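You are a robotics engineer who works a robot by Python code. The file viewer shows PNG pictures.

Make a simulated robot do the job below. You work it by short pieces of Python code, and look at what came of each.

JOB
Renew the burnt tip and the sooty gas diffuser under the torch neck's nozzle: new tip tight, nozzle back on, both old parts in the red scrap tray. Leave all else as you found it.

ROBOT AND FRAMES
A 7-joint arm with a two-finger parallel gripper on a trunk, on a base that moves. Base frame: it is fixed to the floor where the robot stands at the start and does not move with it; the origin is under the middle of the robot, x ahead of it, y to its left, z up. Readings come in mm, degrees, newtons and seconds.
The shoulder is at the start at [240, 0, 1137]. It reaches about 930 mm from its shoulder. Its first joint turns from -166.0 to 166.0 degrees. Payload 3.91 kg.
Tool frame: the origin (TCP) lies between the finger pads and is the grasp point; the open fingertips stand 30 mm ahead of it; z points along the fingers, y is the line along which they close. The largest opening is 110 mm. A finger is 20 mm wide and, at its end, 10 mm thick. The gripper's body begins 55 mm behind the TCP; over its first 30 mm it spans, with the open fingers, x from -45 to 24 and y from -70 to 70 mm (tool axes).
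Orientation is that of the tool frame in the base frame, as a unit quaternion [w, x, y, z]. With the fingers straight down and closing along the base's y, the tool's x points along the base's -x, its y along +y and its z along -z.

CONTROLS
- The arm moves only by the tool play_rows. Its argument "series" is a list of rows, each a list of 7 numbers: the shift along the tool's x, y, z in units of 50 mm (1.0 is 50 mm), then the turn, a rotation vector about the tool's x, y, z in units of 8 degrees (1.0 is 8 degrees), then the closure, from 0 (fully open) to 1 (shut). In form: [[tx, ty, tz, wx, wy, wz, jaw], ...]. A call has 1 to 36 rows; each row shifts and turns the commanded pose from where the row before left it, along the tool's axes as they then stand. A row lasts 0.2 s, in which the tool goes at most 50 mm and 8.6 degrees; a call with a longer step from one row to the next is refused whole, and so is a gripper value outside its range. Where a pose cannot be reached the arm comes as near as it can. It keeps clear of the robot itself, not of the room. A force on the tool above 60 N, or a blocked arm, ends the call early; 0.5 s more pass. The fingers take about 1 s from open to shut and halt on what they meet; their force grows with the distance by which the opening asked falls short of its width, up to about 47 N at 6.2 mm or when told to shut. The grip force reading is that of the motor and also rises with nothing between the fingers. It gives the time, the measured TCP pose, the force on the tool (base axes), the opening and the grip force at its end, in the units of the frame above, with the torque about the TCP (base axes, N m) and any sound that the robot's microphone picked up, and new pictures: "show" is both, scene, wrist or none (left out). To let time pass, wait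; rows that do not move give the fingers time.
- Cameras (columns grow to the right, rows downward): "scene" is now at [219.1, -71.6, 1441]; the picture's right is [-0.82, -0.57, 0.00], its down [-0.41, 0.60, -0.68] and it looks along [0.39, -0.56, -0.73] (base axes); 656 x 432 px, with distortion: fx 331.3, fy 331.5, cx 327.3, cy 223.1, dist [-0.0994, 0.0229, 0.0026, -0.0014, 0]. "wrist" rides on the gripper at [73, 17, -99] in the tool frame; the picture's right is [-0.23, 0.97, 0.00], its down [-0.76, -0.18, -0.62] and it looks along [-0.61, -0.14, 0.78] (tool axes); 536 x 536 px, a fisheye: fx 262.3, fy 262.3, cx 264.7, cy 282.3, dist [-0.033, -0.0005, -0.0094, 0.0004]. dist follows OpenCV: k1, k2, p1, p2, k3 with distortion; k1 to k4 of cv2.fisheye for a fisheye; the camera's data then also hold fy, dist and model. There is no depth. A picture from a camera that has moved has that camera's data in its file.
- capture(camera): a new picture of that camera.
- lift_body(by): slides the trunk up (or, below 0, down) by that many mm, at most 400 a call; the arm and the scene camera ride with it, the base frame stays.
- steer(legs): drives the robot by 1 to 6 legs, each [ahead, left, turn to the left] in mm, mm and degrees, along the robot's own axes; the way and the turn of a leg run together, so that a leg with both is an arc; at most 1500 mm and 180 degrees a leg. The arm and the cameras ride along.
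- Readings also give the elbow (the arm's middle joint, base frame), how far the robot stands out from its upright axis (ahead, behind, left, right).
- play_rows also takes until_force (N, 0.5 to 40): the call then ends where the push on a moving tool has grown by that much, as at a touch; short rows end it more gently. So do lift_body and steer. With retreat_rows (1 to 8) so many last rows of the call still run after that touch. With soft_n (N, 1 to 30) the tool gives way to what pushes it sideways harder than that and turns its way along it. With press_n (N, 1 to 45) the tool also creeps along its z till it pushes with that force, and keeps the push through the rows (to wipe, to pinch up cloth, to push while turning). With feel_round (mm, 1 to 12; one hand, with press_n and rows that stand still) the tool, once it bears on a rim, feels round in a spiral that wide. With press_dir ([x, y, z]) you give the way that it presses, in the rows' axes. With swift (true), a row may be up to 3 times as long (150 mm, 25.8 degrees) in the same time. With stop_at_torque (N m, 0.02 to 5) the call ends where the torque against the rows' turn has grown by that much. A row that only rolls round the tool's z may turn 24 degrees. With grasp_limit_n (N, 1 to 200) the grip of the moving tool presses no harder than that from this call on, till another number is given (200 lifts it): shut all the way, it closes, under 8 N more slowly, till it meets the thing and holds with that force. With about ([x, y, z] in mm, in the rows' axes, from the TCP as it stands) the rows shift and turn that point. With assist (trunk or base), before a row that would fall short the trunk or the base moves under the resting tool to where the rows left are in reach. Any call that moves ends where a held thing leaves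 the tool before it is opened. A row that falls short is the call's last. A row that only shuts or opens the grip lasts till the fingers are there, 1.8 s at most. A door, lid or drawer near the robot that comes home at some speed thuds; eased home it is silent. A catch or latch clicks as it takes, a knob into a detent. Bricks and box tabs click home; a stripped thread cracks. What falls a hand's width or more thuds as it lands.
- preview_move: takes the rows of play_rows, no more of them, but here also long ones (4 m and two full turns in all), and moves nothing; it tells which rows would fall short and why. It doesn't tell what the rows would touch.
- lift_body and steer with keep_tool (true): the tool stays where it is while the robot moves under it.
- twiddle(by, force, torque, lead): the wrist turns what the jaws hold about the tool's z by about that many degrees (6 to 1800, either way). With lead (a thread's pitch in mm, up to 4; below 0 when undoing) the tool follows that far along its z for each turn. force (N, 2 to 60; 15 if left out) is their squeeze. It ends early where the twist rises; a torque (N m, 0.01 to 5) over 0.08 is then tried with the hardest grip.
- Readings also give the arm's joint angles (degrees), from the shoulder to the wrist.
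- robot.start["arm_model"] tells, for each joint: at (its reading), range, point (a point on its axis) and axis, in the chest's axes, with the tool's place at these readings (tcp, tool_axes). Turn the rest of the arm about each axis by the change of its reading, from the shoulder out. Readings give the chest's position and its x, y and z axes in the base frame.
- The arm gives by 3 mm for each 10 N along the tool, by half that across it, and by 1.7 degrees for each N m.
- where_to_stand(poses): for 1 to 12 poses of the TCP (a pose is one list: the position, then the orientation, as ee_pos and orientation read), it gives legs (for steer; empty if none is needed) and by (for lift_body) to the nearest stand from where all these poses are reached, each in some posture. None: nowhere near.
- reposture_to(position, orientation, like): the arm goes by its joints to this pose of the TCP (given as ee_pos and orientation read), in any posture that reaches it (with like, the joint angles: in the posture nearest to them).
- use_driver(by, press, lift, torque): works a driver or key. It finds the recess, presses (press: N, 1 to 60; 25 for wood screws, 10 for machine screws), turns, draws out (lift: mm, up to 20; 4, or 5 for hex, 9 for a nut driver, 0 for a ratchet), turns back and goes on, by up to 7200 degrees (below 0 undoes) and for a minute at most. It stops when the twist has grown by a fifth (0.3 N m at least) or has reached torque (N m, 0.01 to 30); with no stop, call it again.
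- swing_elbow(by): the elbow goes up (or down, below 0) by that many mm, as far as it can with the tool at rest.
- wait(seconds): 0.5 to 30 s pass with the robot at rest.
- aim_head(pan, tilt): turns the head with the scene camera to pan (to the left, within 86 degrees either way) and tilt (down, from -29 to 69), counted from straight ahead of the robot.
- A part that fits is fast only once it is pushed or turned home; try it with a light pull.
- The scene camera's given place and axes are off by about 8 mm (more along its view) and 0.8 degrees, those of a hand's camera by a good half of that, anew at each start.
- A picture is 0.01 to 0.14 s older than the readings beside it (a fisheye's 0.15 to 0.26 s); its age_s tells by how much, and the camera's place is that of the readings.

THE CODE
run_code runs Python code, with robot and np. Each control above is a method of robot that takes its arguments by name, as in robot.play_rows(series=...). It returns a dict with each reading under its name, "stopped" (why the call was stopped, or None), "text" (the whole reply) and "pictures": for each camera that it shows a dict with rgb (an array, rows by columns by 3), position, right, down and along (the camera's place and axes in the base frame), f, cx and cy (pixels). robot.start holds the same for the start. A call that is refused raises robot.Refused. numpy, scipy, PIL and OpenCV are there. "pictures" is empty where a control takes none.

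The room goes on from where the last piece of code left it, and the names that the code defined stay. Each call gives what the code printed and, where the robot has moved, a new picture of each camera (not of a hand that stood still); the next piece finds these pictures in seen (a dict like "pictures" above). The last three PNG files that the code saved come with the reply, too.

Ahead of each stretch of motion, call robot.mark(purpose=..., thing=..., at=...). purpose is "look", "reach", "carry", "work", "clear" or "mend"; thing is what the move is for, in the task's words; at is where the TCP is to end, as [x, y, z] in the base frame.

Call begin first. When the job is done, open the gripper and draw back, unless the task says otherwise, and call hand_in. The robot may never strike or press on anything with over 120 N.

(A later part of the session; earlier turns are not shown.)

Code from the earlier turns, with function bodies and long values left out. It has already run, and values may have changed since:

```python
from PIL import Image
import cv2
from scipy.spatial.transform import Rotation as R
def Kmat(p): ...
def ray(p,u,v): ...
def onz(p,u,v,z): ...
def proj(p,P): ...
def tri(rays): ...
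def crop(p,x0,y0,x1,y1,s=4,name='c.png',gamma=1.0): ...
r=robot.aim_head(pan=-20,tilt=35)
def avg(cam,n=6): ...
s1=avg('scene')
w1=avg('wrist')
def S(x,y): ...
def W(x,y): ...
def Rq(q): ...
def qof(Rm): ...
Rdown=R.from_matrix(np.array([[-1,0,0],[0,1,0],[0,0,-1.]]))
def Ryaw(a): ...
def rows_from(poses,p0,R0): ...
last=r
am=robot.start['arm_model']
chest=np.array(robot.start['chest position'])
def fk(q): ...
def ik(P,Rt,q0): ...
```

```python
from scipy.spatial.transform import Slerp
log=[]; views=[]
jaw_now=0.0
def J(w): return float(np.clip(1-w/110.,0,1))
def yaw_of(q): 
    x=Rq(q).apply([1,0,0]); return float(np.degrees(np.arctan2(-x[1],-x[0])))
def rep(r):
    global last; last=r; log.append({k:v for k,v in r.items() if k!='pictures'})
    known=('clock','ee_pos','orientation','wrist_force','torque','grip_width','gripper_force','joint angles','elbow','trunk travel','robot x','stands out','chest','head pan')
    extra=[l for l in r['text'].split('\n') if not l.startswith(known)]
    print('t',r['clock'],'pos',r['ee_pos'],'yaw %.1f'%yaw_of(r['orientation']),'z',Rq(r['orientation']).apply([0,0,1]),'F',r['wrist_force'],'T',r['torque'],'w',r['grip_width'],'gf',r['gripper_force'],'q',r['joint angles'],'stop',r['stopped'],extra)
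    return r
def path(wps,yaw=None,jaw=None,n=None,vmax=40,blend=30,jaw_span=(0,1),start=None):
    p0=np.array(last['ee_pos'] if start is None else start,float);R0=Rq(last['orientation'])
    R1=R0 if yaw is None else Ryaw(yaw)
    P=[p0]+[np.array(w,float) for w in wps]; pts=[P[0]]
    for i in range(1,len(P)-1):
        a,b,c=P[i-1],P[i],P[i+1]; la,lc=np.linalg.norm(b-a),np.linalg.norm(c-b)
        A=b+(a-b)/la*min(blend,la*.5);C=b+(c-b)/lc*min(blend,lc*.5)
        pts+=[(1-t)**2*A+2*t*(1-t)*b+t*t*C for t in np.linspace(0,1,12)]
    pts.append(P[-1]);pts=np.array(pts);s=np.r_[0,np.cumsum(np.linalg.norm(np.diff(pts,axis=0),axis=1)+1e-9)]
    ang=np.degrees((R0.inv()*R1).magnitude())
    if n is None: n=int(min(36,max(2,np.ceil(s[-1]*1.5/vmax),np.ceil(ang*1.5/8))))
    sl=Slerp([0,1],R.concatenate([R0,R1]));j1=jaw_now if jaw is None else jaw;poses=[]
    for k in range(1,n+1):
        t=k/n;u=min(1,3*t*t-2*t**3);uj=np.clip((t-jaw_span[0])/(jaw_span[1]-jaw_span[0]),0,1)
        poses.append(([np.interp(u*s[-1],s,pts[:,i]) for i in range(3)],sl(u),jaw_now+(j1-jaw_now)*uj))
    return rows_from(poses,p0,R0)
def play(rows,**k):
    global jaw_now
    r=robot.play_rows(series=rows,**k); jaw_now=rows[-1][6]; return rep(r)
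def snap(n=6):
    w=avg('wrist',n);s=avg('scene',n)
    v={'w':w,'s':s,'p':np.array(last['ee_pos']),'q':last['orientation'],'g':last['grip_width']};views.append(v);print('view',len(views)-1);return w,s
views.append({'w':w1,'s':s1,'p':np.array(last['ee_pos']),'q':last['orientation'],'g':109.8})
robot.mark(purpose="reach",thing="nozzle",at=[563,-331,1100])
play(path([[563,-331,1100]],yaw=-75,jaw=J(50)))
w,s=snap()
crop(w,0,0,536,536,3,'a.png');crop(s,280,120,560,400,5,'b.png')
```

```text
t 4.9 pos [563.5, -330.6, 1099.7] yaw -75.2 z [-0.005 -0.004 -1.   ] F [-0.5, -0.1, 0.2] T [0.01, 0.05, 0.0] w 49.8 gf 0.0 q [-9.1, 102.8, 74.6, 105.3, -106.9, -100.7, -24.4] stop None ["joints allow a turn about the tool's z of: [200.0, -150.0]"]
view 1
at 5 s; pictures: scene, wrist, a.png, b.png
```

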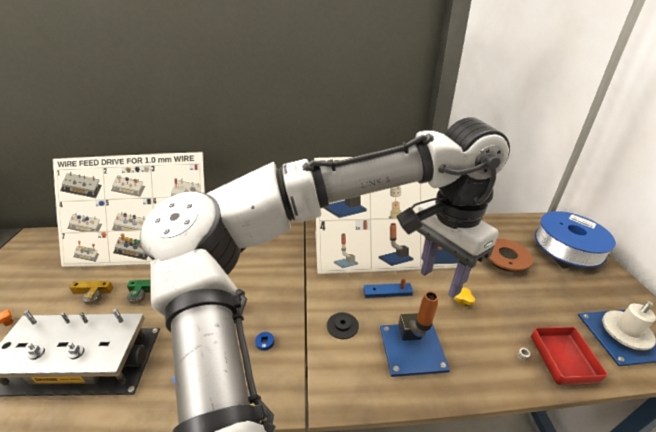

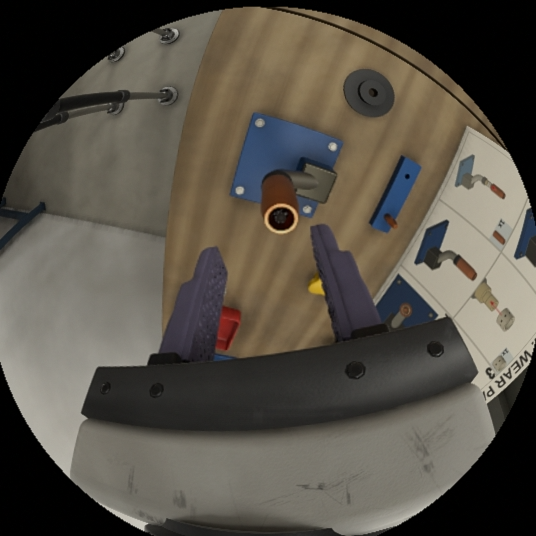

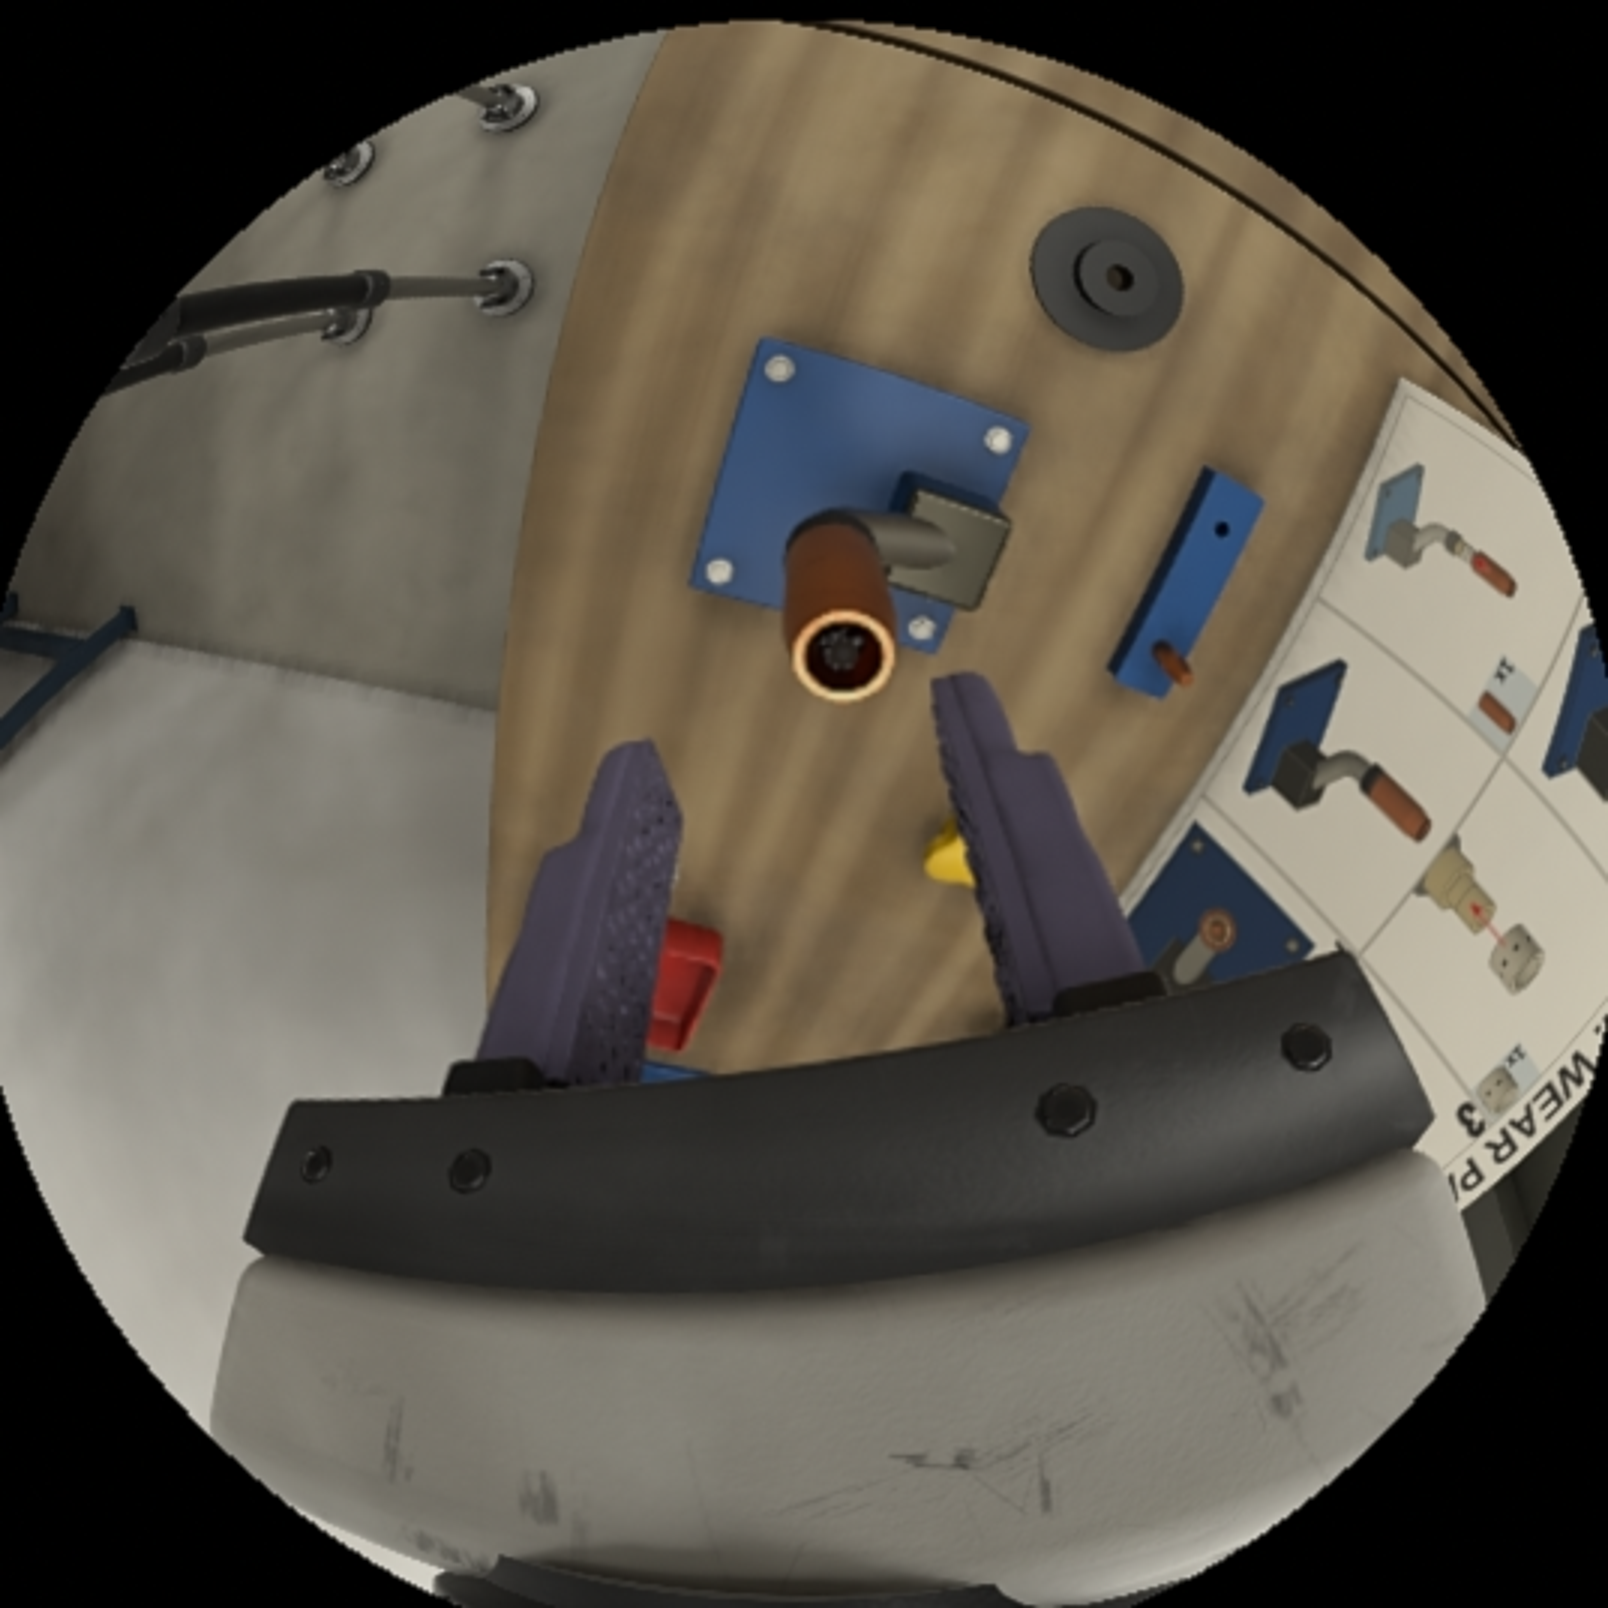

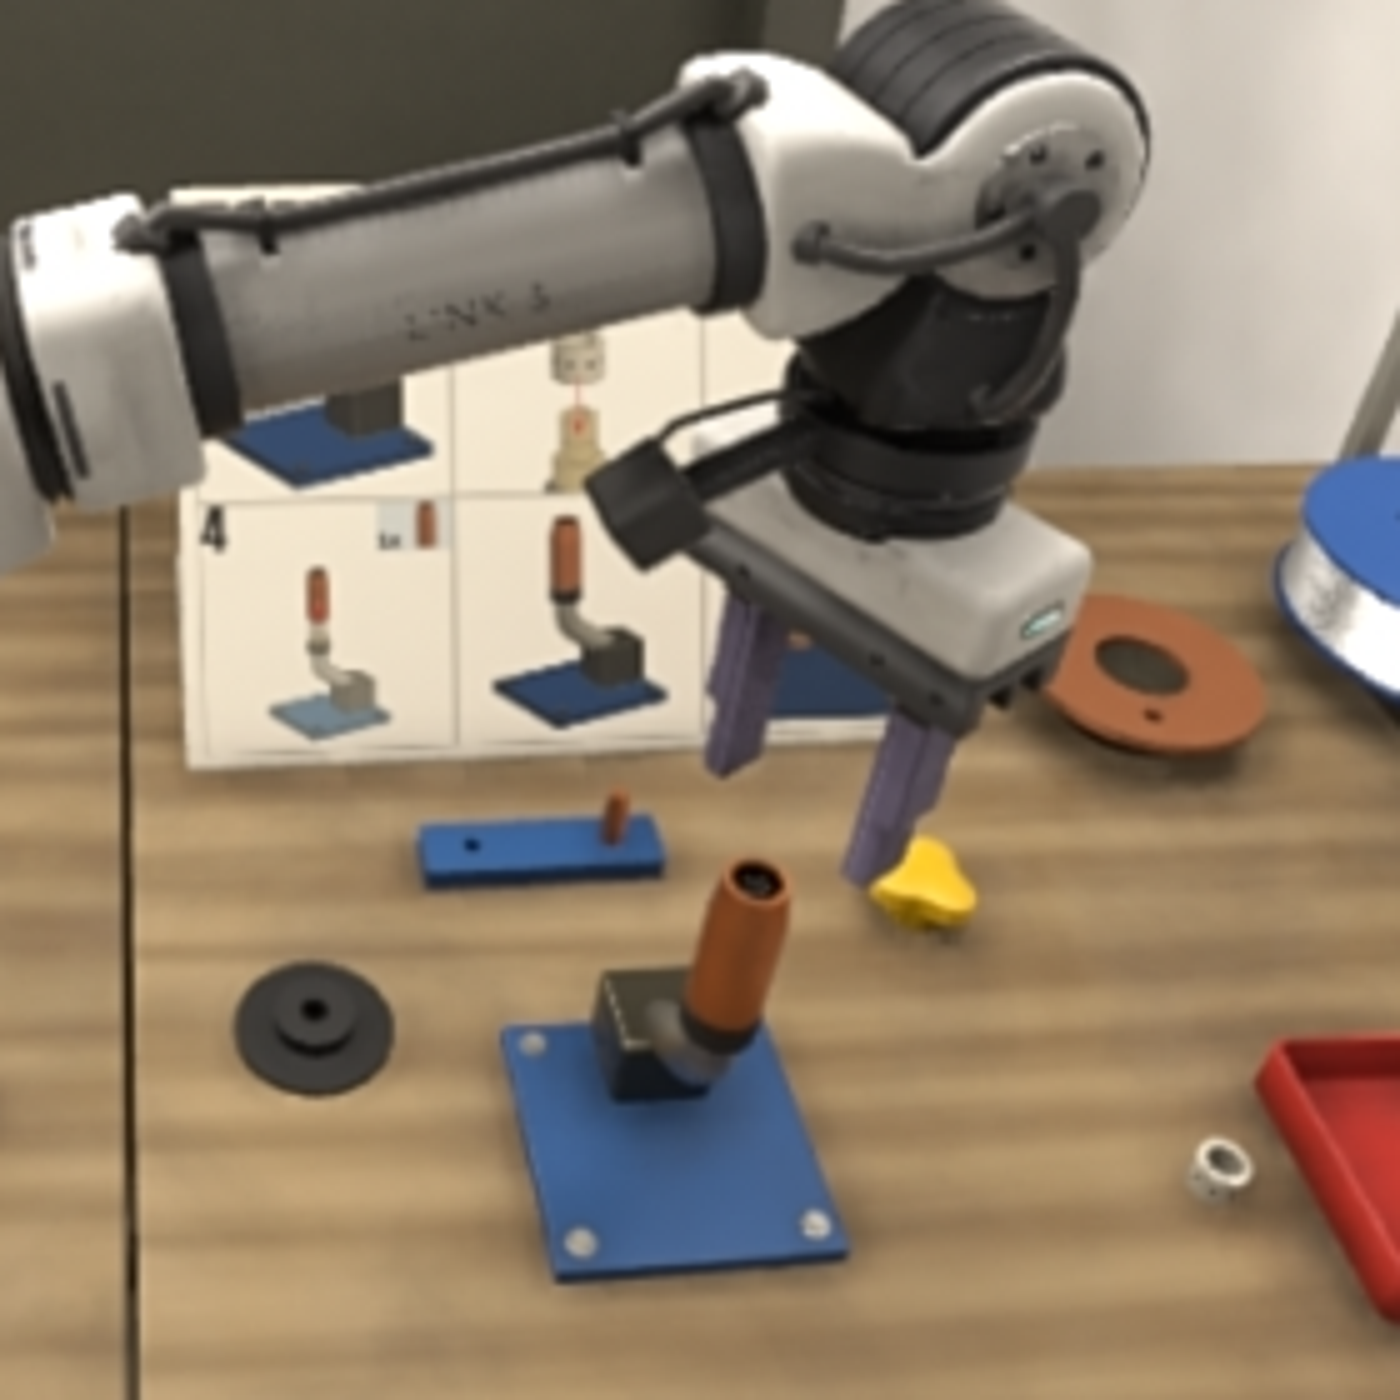

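```python
from PIL import ImageDraw
def gcrop(p,x0,y0,x1,y1,s=8,name='c.png',gamma=1.0,pts=None,step=10,lines=None):
    a=p['rgb'][y0:y1,x0:x1]
    if gamma!=1: a=(255*(a/255.)**gamma).astype(np.uint8)
    im=Image.fromarray(a).resize(((x1-x0)*s,(y1-y0)*s),Image.BICUBIC);d=ImageDraw.Draw(im)
    f=lambda u,v:((u-x0+.5)*s,(v-y0+.5)*s)
    for u in range(-(-x0//step)*step,x1,step): X=f(u,0)[0]; d.line([X,0,X,10],fill='cyan');d.text((X+2,10),str(u),fill='cyan')
    for v in range(-(-y0//step)*step,y1,step): Y=f(0,v)[1]; d.line([0,Y,10,Y],fill='cyan');d.text((12,Y-5),str(v),fill='cyan')
    if pts is not None:
        for u,v in np.atleast_2d(pts): X,Y=f(u,v); d.ellipse([X-2,Y-2,X+2,Y+2],fill='lime')
    for L in (lines or []): d.line([f(u,v) for u,v in L],fill='lime')
    im.save(name)
def Tcam(p):
    T=np.eye(4);T[:3,:3]=R.from_matrix(np.array([p['right'],p['down'],p['along']]).T).as_matrix();T[:3,3]=p['position'];return T
def Ttool(v):
    T=np.eye(4);T[:3,:3]=Rq(v['q']).as_matrix();T[:3,3]=v['p'];return T
for v in views: print(np.linalg.inv(Ttool(v))@Tcam(v['w']), v['s']['position'])
v=views[1]
fp=[(Ttool(v)@np.array([x,y,z,1]))[:3] for y in(-24.9,24.9) for x,z in[(0,30),(10,30),(-10,30),(10,0),(-10,0),(10,-30),(-10,-30)]]
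gcrop(v['w'],170,160,370,360,7,'a.png',.7,proj(v['w'],fp))
gcrop(v['s'],405,230,485,310,14,'b.png',.8,proj(v['s'],fp))
v=views[0]
fp=[(Ttool(v)@np.array([x,y,z,1]))[:3] for y in(-54.9,54.9) for x,z in[(0,30),(10,30),(-10,30),(10,0),(-10,0),(10,-30),(-10,-30)]]
gcrop(v['w'],100,200,460,370,4,'c.png',.7,proj(v['w'],fp))
```

```text
[[ -0.228  -0.761  -0.607  73.7  ]
 [  0.974  -0.176  -0.144  17.997]
 [  0.002  -0.624   0.782 -98.464]
 [  0.      0.      0.      1.   ]] [ 260.8  -32.9 1460.2]
[[ -0.229  -0.761  -0.607  72.102]
 [  0.973  -0.18   -0.141  15.813]
 [ -0.002  -0.623   0.782 -99.346]
 [  0.      0.      0.      1.   ]] [ 260.8  -32.9 1460.8]
at 5 s; pictures: a.png, b.png, c.png
```

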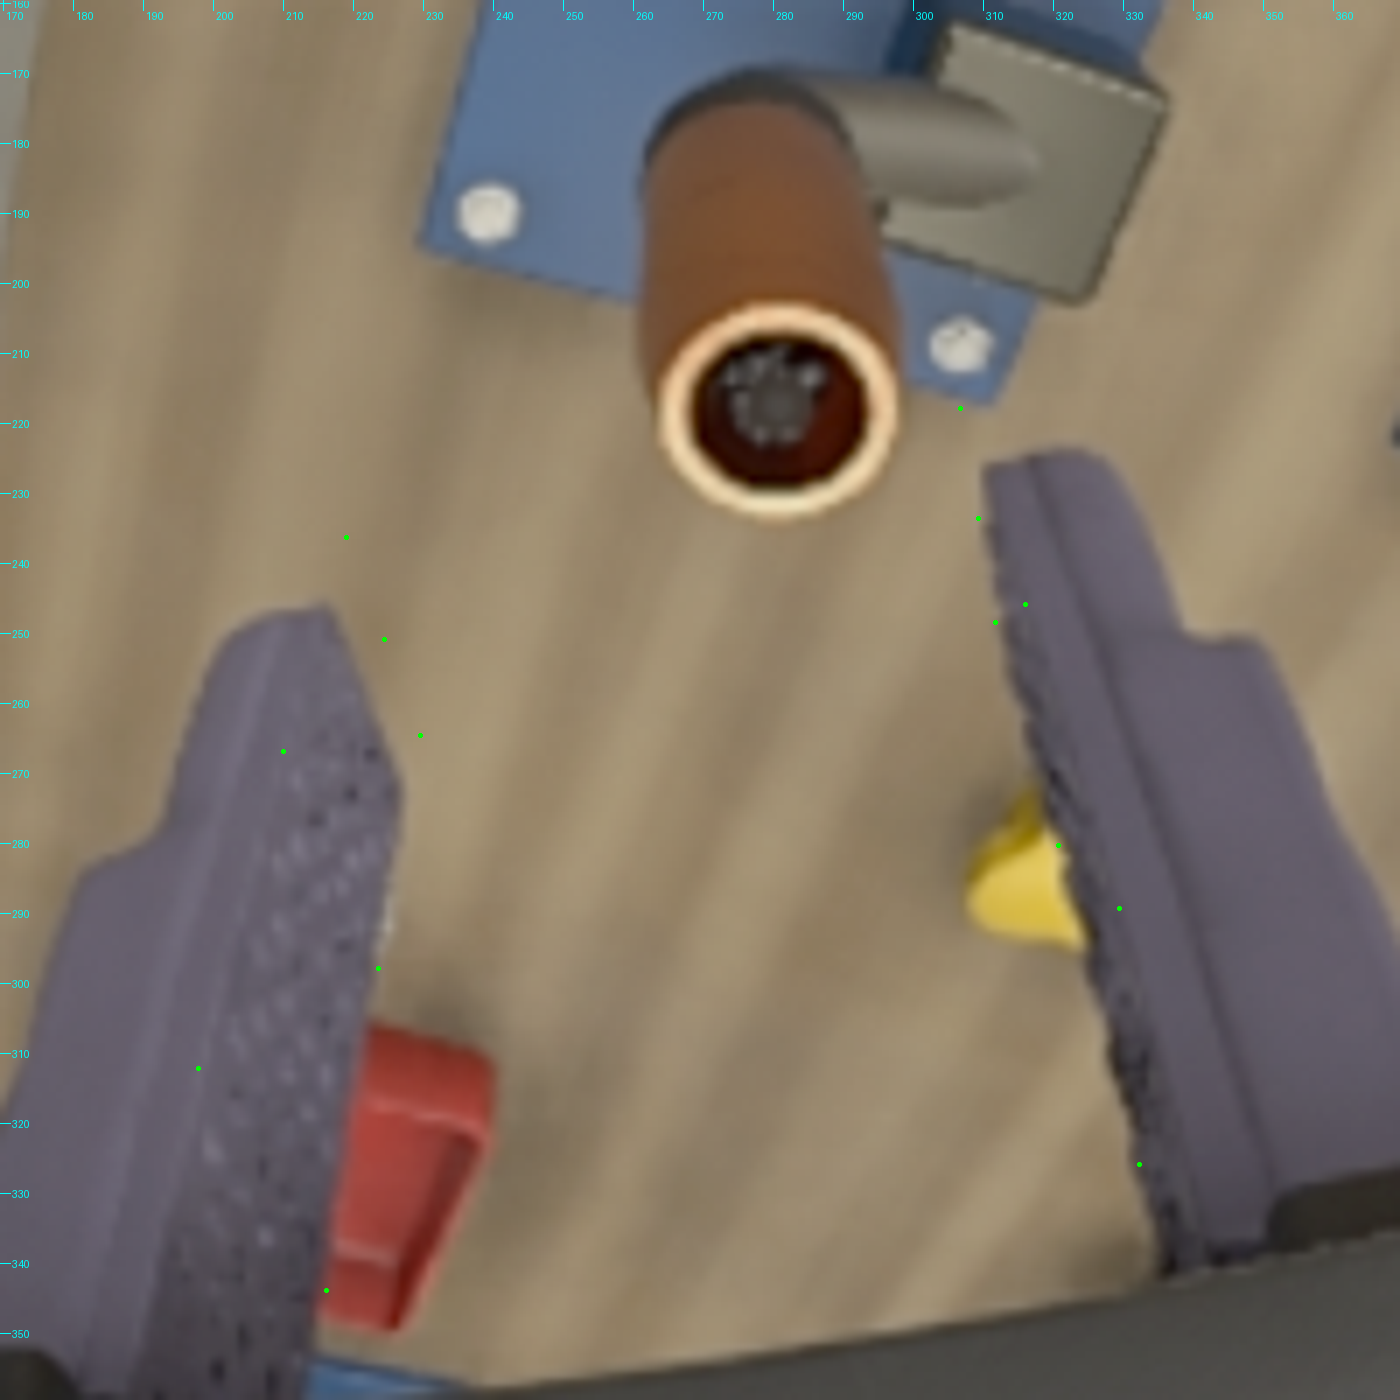

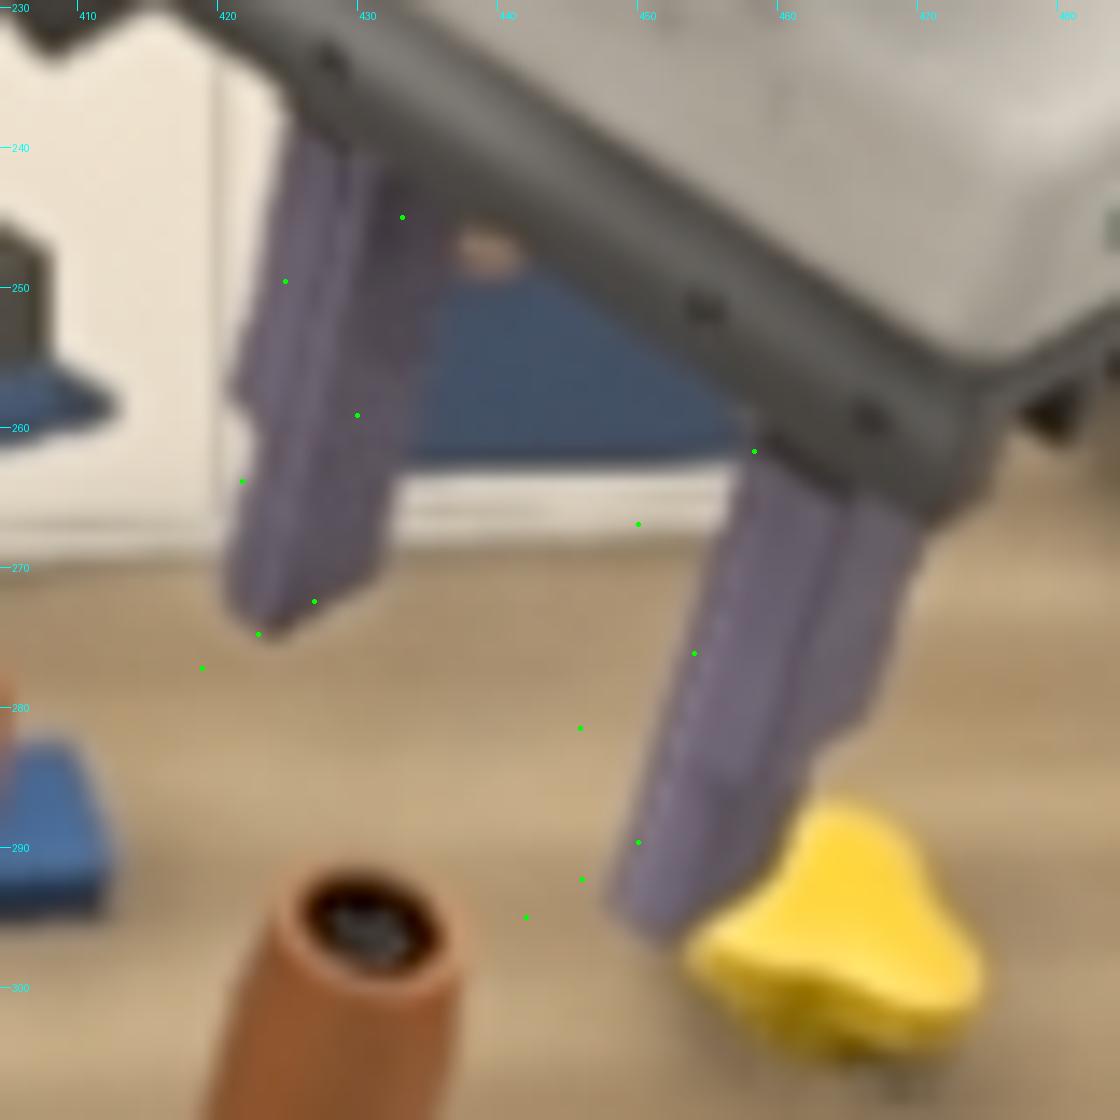

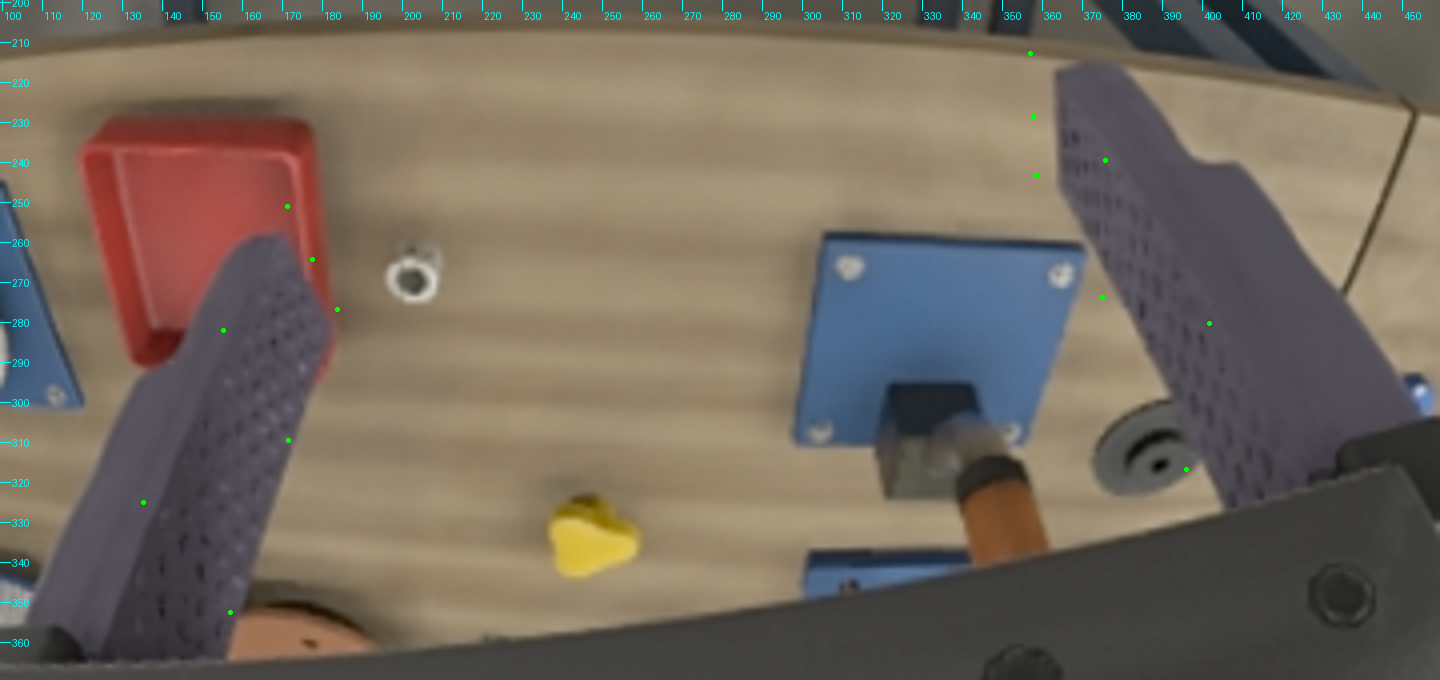

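```python
from scipy.optimize import least_squares
from scipy import ndimage as ndi
def blob(p,u,v,r,sign=1,ch=0,frac=.5):
    S_=6;x0,y0=int(round(u))-r,int(round(v))-r
    a=cv2.resize(p['rgb'][y0:y0+2*r+1,x0:x0+2*r+1,ch].astype(np.float32),None,fx=S_,fy=S_,interpolation=cv2.INTER_CUBIC)*sign
    cy,cx=int((v-y0+.5)*S_),int((u-x0+.5)*S_)
    pk=np.percentile(a[cy-9:cy+10,cx-9:cx+10],90);bg=np.median(np.r_[a[0],a[-1],a[:,0],a[:,-1]])
    m=ndi.binary_fill_holes(a>bg+frac*(pk-bg));l,_=ndi.label(m);m=l==l[cy,cx]
    yy,xx=np.nonzero(m);return (round(float(x0+(xx.mean()+.5)/S_-.5),2),round(float(y0+(yy.mean()+.5)/S_-.5),2))
obs=[] # (view,cam,name,u,v,sigma)
def add(i,c,n,uv,sg=.4): obs.append((i,c,n,uv[0],uv[1],sg))
def addb(i,c,n,u,v,r,sign=1,ch=0,sg=.4):
    uv=blob(views[i][c],u,v,r,sign,ch); print(i,c,n,(round(u,1),round(v,1)),uv); add(i,c,n,uv,sg)
addb(0,'w','nR',312,266.3,6);addb(0,'w','nL',364.8,268.2,5);add(0,'w','fR',(304.6,307.4),.7);add(0,'w','fL',(351.7,307.6),.8);addb(0,'w','disc',389.5,315.7,4,-1);add(0,'w','ring',(202.6,269.5),.5)
addb(1,'w','nR',239.5,190,7);addb(1,'w','nL',259.6,122.4,7);addb(1,'w','fL',332.5,146.3,7);addb(1,'w','fR',306.8,208.8,6);add(1,'w','disc',(373,92.2),.6);addb(1,'w','hole',407,176,5,-1,2)
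add(1,'w','noz',(280.7,218.2),.3);add(1,'w','tiptop',(394,225.5),1)
addb(1,'s','nR',443,364.2,4);addb(1,'s','nL',396,368,4);addb(1,'s','fL',386,328.3,4);addb(1,'s','disc',342.3,321.5,4,-1);addb(1,'s','hole',374,288.5,3,-1,2)
add(1,'s','noz',(431.0,295.6),.3);add(1,'s','ring',(524.4,351.9),.4);add(1,'s','tiptop',(403.5,278.7),.7)
fobs=[(1,'w',1,-1,216,245.5),(1,'w',-1,-1,227,271.5),(1,'w',1,1,309.7,226),(1,'w',-1,1,314.5,256),
(0,'w',1,-1,169.5,257.3),(0,'w',-1,-1,182,281),(0,'w',1,1,363,217.3),(0,'w',-1,1,364,246),
(1,'s',1,1,424,275.6),(1,'s',-1,1,431.8,270.6),(1,'s',1,-1,447.6,294.2)]
def dT(x):
    T=np.eye(4);T[:3,:3]=R.from_rotvec(np.radians(x[3:6])).as_matrix();T[:3,3]=x[:3];return T
def withT(p,T):
    q=dict(p);q.update(position=T[:3,3],right=T[:3,0],down=T[:3,1],along=T[:3,2]);return q
def meanT(Ts):
    T=np.eye(4);T[:3,:3]=R.from_matrix([t[:3,:3] for t in Ts]).mean().as_matrix();T[:3,3]=np.mean([t[:3,3] for t in Ts],0);return T
def bundle(verbose=True):
    global Xw,Ds,PT,TT,FG,X0
    X0=meanT([np.linalg.inv(Ttool(v))@Tcam(v['w']) for v in views])
    names=sorted({o[2] for o in obs}); vi=sorted({o[0] for o in obs}|{o[0] for o in fobs})
    P0=[tri([ray(views[o[0]][o[1]],o[3],o[4]) for o in obs if o[2]==n])[0] for n in names]
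    Tb={i:meanT([Ttool(views[i]),Tcam(views[i]['w'])@np.linalg.inv(X0)]) for i in vi}
    Tsc={i:Tcam(views[i]['s']) for i in vi}
    x0=np.r_[np.zeros(12),[9.5,1,30],np.zeros(6*len(vi)),np.ravel(P0)]
    def un(x):
        return X0@dT(x[:6]),dT(x[6:12]),x[12:15],{i:Tb[i]@dT(x[15+6*k:21+6*k]) for k,i in enumerate(vi)},dict(zip(names,x[15+6*len(vi):].reshape(-1,3)))
    def res(x):
        Xw,Ds,fg,TT,PT=un(x);r=[]
        cam={(i,'w'):withT(views[i]['w'],TT[i]@Xw) for i in vi};cam.update({(i,'s'):withT(views[i]['s'],Tsc[i]@Ds) for i in vi})
        for i,c,n,u,v,sg in obs: r+=list((proj(cam[i,c],PT[n])-[u,v])/sg)
        for i,c,sx,sy,u,v in fobs: r+=list((proj(cam[i,c],(TT[i]@[sx*fg[0],sy*(views[i]['g']/2+fg[1]),fg[2],1])[:3])-[u,v])/.8)
        r+=list(x[:3]/3)+list(x[3:6]/.35)+list(x[6:9]/6)+list(x[9:12]/.6)+list((fg-[9.5,1,29.5])/[1,1,1])
        r+=list((x[15:15+6*len(vi)].reshape(-1,6)/[.5,.5,.5,.12,.12,.12]).ravel())
        zs=np.array([PT[n][2] for n in('nR','nL','fR','fL')]);r+=list((zs-zs.mean())/.2)
        return np.array(r)
    so=least_squares(res,x0,loss='soft_l1',f_scale=2);Xw,Ds,FG,TT,PT=un(so.x)
    sd=np.sqrt(np.diag(np.linalg.inv(so.jac.T@so.jac)))
    if verbose:
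        print('wrist',so.x[:6],'scene',so.x[6:12],'fg',FG,'cam',Xw[:3,3],sd[:3])
        for k,n in enumerate(names): print(n,PT[n].round(1),sd[15+6*len(vi)+3*k:][:3].round(1))
        rr=res(so.x); 
        for k,o in enumerate(obs+fobs):
            if np.abs(rr[2*k:2*k+2]).max()>2: print('resid',o,rr[2*k:2*k+2])
        for i in vi: print(i,'tcp',TT[i][:3,3].round(1),'read',views[i]['p'],'z',TT[i][:3,2])
bundle()
```

```text
0 w nR (312, 266.3) (312.06, 266.25)
0 w nL (364.8, 268.2) (364.97, 268.54)
0 w disc (389.5, 315.7) (389.49, 315.88)
1 w nR (239.5, 190) (239.31, 189.99)
1 w nL (259.6, 122.4) (259.35, 122.42)
1 w fL (332.5, 146.3) (332.36, 146.15)
1 w fR (306.8, 208.8) (306.69, 209.09)
1 w hole (407, 176) (406.86, 176.0)
1 s nR (443, 364.2) (442.81, 364.48)
1 s nL (396, 368) (395.66, 368.12)
1 s fL (386, 328.3) (386.06, 328.07)
1 s disc (342.3, 321.5) (342.38, 321.53)
1 s hole (374, 288.5) (373.89, 288.56)
wrist [ 0.209 -4.02   2.16  -0.26  -0.264  0.119] scene [-1.163  1.426 -2.066 -0.242 -0.84  -0.776] fg [ 9.436  1.148 29.083] cam [ 74.604  17.518 -94.71 ] [0.547 0.829 1.397]
disc [ 692.8 -215.3  862.1] [2.  1.6 3.4]
fL [ 646.  -300.5  860.1] [1.3 1.2 2.4]
fR [ 620.3 -393.2  860.1] [1.2 1.1 2.4]
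hole [ 761.6 -324.7  861.6] [4.2 1.9 6.3]
nL [ 553.3 -275.2  860.2] [1.  1.1 2.3]
nR [ 528.  -368.   860.1] [0.9 1.  2.3]
noz [ 573.2 -331.1 1028.2] [0.6 0.9 1.9]
ring [ 489.9 -547.8  861.8] [2.7 2.6 4.7]
tiptop [ 742.6 -392.8  891. ] [ 7.8  5.7 11.2]
0 tcp [ 341.4 -403.5 1118.4] read [ 341.7 -403.9 1118.6] z [ 0.001  0.001 -1.   ]
1 tcp [ 563.1 -331.  1099.9] read [ 563.5 -330.6 1099.7] z [-0.004 -0.003 -1.   ]
at 5 s; pictures: none, as the robot has not moved
```

```python
robot.mark(purpose="reach",thing="nozzle",at=[573.2,-331.1,1014])
play(path([[573.2,-331.1,1065],[573.2,-331.1,1014]],yaw=-75,vmax=22))
w,s=snap()
def cw(i): return withT(views[i]['w'],tool(i)@Xw)
def cs(i): return withT(views[i]['s'],Tcam(views[i]['s'])@Ds)
def tool(i):
    i%=len(views)
    return TT[i] if i in TT else meanT([Ttool(views[i]),Tcam(views[i]['w'])@np.linalg.inv(X0)])
def circ(c,r,n=40,T=None):
    t=np.linspace(0,2*np.pi,n);P=np.array(c)+np.c_[r*np.cos(t),r*np.sin(t),0*t]
    return P if T is None else P@T[:3,:3].T+T[:3,3]
print(np.linalg.inv(Ttool(views[-1]))@Tcam(w))
gcrop(w,130,30,450,400,4,'a.png',.7,proj(cw(-1),list(PT.values())),lines=[proj(cw(-1),circ(PT['noz'],11.8))])
gcrop(s,380,250,480,350,10,'b.png',.8)
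```

```text
t 6.6 pos [573.9, -329.6, 1014.3] yaw -75.0 z [ 0.007  0.002 -1.   ] F [1.1, 0.2, 0.5] T [-0.01, 0.06, 0.03] w 49.8 gf 0.0 q [-10.1, 97.0, 82.8, 108.8, -98.6, -94.7, -24.3] stop None ["joints allow a turn about the tool's z of: [190.0, -150.0]"]
view 2
[[ -0.229  -0.76   -0.608  72.979]
 [  0.973  -0.179  -0.143  16.36 ]
 [  0.     -0.624   0.781 -98.75 ]
 [  0.      0.      0.      1.   ]]
at 7 s; pictures: scene, wrist, a.png, b.png
```

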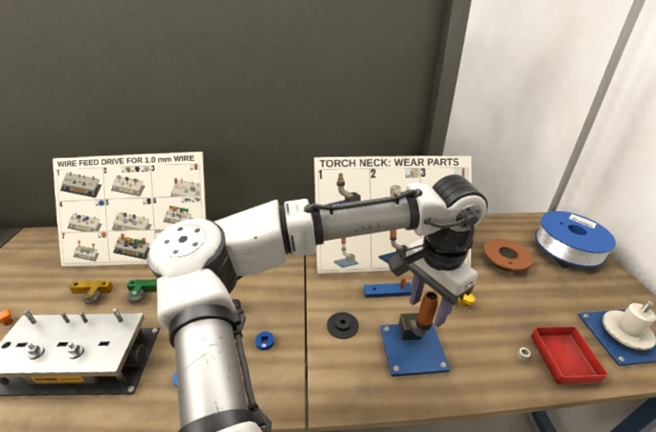

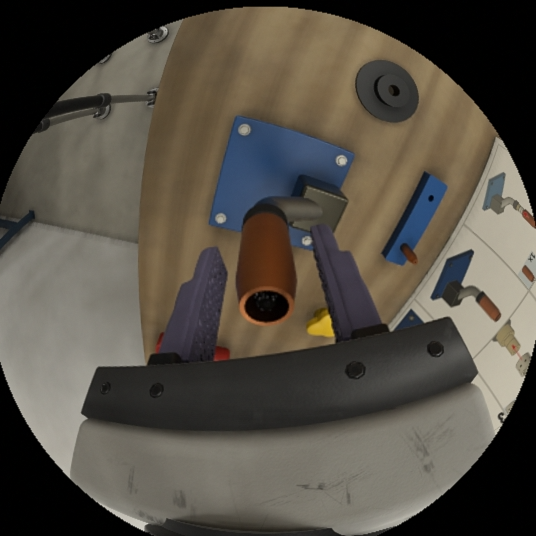

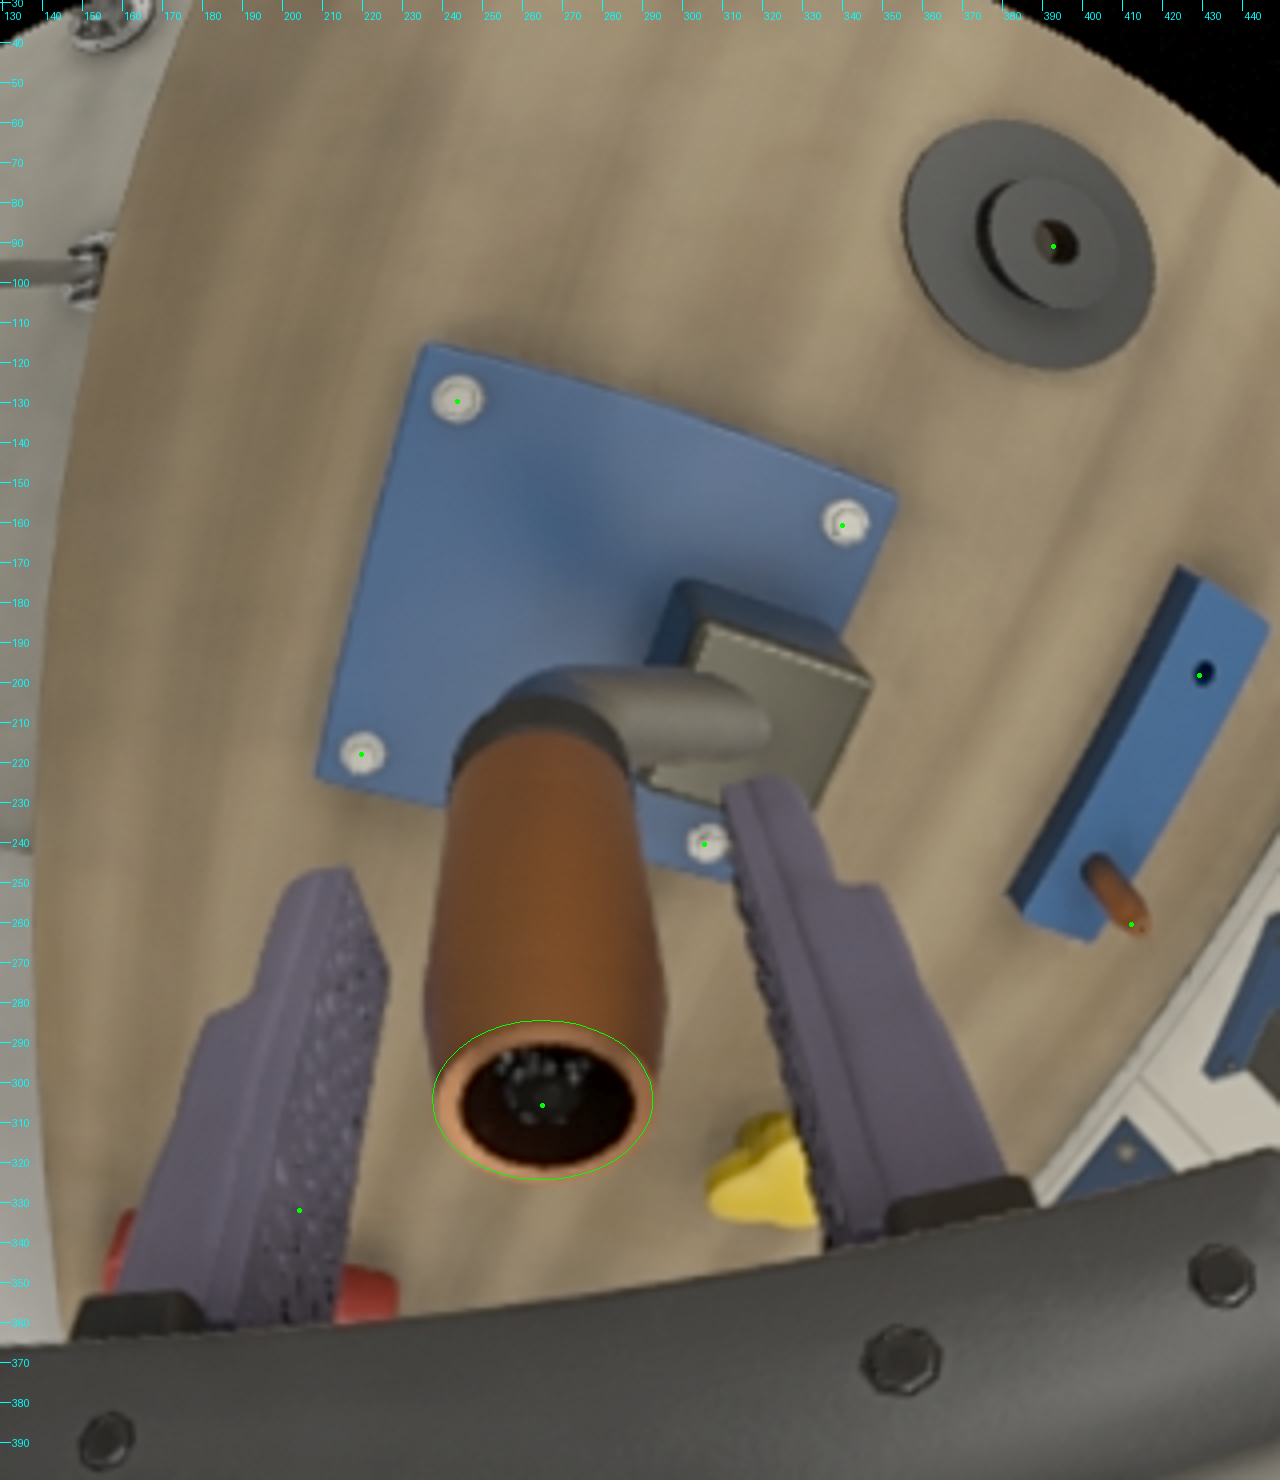

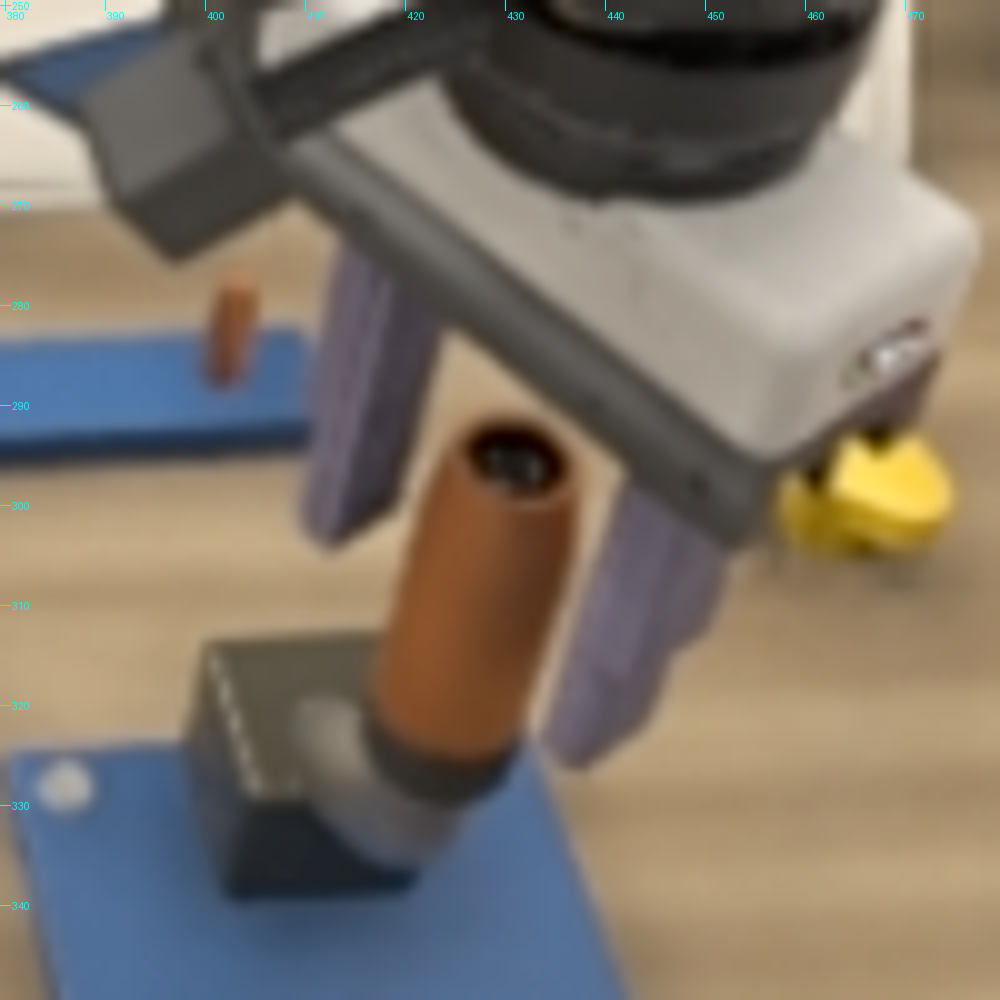

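```python
def auto(i,names,c='w'):
    cam=cw(i) if c=='w' else cs(i)
    for n in names:
        u,v=proj(cam,PT[n]); d=np.linalg.norm(PT[n]-cam['position'])
        if n=='hole': addb(i,c,n,u,v,int(6*262/d)+1,-1,2)
        else: addb(i,c,n,u,v,int(8*262/d)+1)
def edgefit(cam,c,r,sign,ch=0,span=4,ang=(0,360),n=60,fixr=False):
    # fit a level circle at height c[2] to an edge; sign=+1: brighter outward
    a=ndi.gaussian_filter(cam['rgb'].astype(float)@np.array(ch if not np.isscalar(ch) else np.eye(3)[ch]),.6);c=np.array(c,float)
    mm=np.linalg.norm(c-cam['position'])/cam['f']
    for it in range(3):
        E=[]
        for t in np.radians(np.linspace(*ang,n,endpoint=False)):
            rs=r+np.linspace(-span,span,61)*mm;P=c+np.c_[rs*np.cos(t),rs*np.sin(t),0*rs];uv=proj(cam,P)
            g=np.gradient(ndi.map_coordinates(a,[uv[:,1],uv[:,0]],order=3,prefilter=False))*sign;E.append(P[np.argmax(g)])
        E=np.array(E);so=least_squares(lambda x:np.hypot(E[:,0]-x[0],E[:,1]-x[1])-(r if fixr else x[2]),[c[0],c[1],r],loss='soft_l1',f_scale=.3*mm)
        c[:2]=so.x[:2];r=r if fixr else so.x[2];span=max(2,span*.7)
    return c,r,float(np.median(np.abs(so.fun)))
auto(2,['nL','nR','fL','fR','hole']);add(2,'w','disc',(393.6,90.0),.5);add(2,'w','tiptop',(414.6,261.2),.5)
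obs[:]=[o for o in obs if not(o[2]=='noz' and o[1]=='w')]
for i in(1,2):
    c,rr,e=edgefit(cw(i),PT['noz'],9.3,1,span=3);print(c,rr,e);add(i,'w','noz',proj(cw(i),c),.25)
fobs+=[(2,'s',1,1,412.8,304.5),(2,'s',-1,1,419.8,299.6),(2,'s',1,-1,433.3,323.8)]
bundle()
print(np.linalg.inv(TT[2])@np.r_[PT['noz'],1],np.linalg.inv(TT[2])@np.r_[PT['noz']-[0,0,35],1])
n=PT['noz']
gcrop(views[2]['w'],200,185,340,335,9,'a.png',.7,lines=[proj(cw(2),circ(n-[0,0,d],r_)) for d,r_ in[(0,11.5),(15,14),(64,14),(74,14)]])
gcrop(views[2]['s'],400,280,460,345,16,'b.png',.7,lines=[proj(cs(2),circ(n-[0,0,d],r_)) for d,r_ in[(0,11.5),(15,14),(64,14),(74,14)]])
crop(views[2]['s'],305,145,485,280,7,'c.png')
```

```text
2 w nL (np.float64(243.8), np.float64(129.8)) (244.01, 129.19)
2 w nR (np.float64(220.0), np.float64(218.2)) (220.32, 217.87)
2 w fL (np.float64(340.2), np.float64(160.8)) (340.94, 159.93)
2 w fR (np.float64(305.6), np.float64(240.6)) (306.36, 240.41)
2 w hole (np.float64(429.4), np.float64(198.3)) (430.58, 197.84)
[ 573.347 -331.445 1028.174] 9.111415540249078 0.04356141775818578
[ 573.697 -331.641 1028.174] 9.479578239801244 0.058481926739425205
wrist [ 0.324 -4.188  2.443 -0.287 -0.226  0.114] scene [-1.453  1.872 -3.066 -0.159 -0.872 -0.811] fg [ 9.427  1.061 29.051] cam [ 74.557  17.438 -94.331] [0.497 0.783 1.284]
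disc [ 692.9 -214.8  862.6] [1.6 1.2 2.8]
fL [ 646.3 -300.1  860.5] [0.9 0.9 1.9]
fR [ 620.7 -393.   860.5] [0.8 0.9 1.9]
hole [ 761.  -323.8  863.5] [3.2 1.6 4.6]
nL [ 553.5 -275.   860.5] [0.7 0.8 1.9]
nR [ 528.4 -367.8  860.5] [0.7 0.8 1.8]
noz [ 573.6 -331.  1028.6] [0.4 0.8 1.4]
ring [ 490.1 -547.3  862.7] [2.5 2.4 4.1]
tiptop [ 738.7 -388.5  899.2] [5.5 4.4 7.1]
0 tcp [ 341.4 -403.4 1118.5] read [ 341.7 -403.9 1118.6] z [ 0.001  0.001 -1.   ]
1 tcp [ 563.4 -330.8 1100. ] read [ 563.5 -330.6 1099.7] z [-0.004 -0.002 -1.   ]
2 tcp [ 573.5 -329.9 1014.1] read [ 573.9 -329.6 1014.3] z [ 0.006  0.001 -1.   ]
[ -1.111  -0.135 -14.555   1.   ] [-1.101 -0.358 20.444  1.   ]
at 7 s; pictures: a.png, b.png, c.png
```

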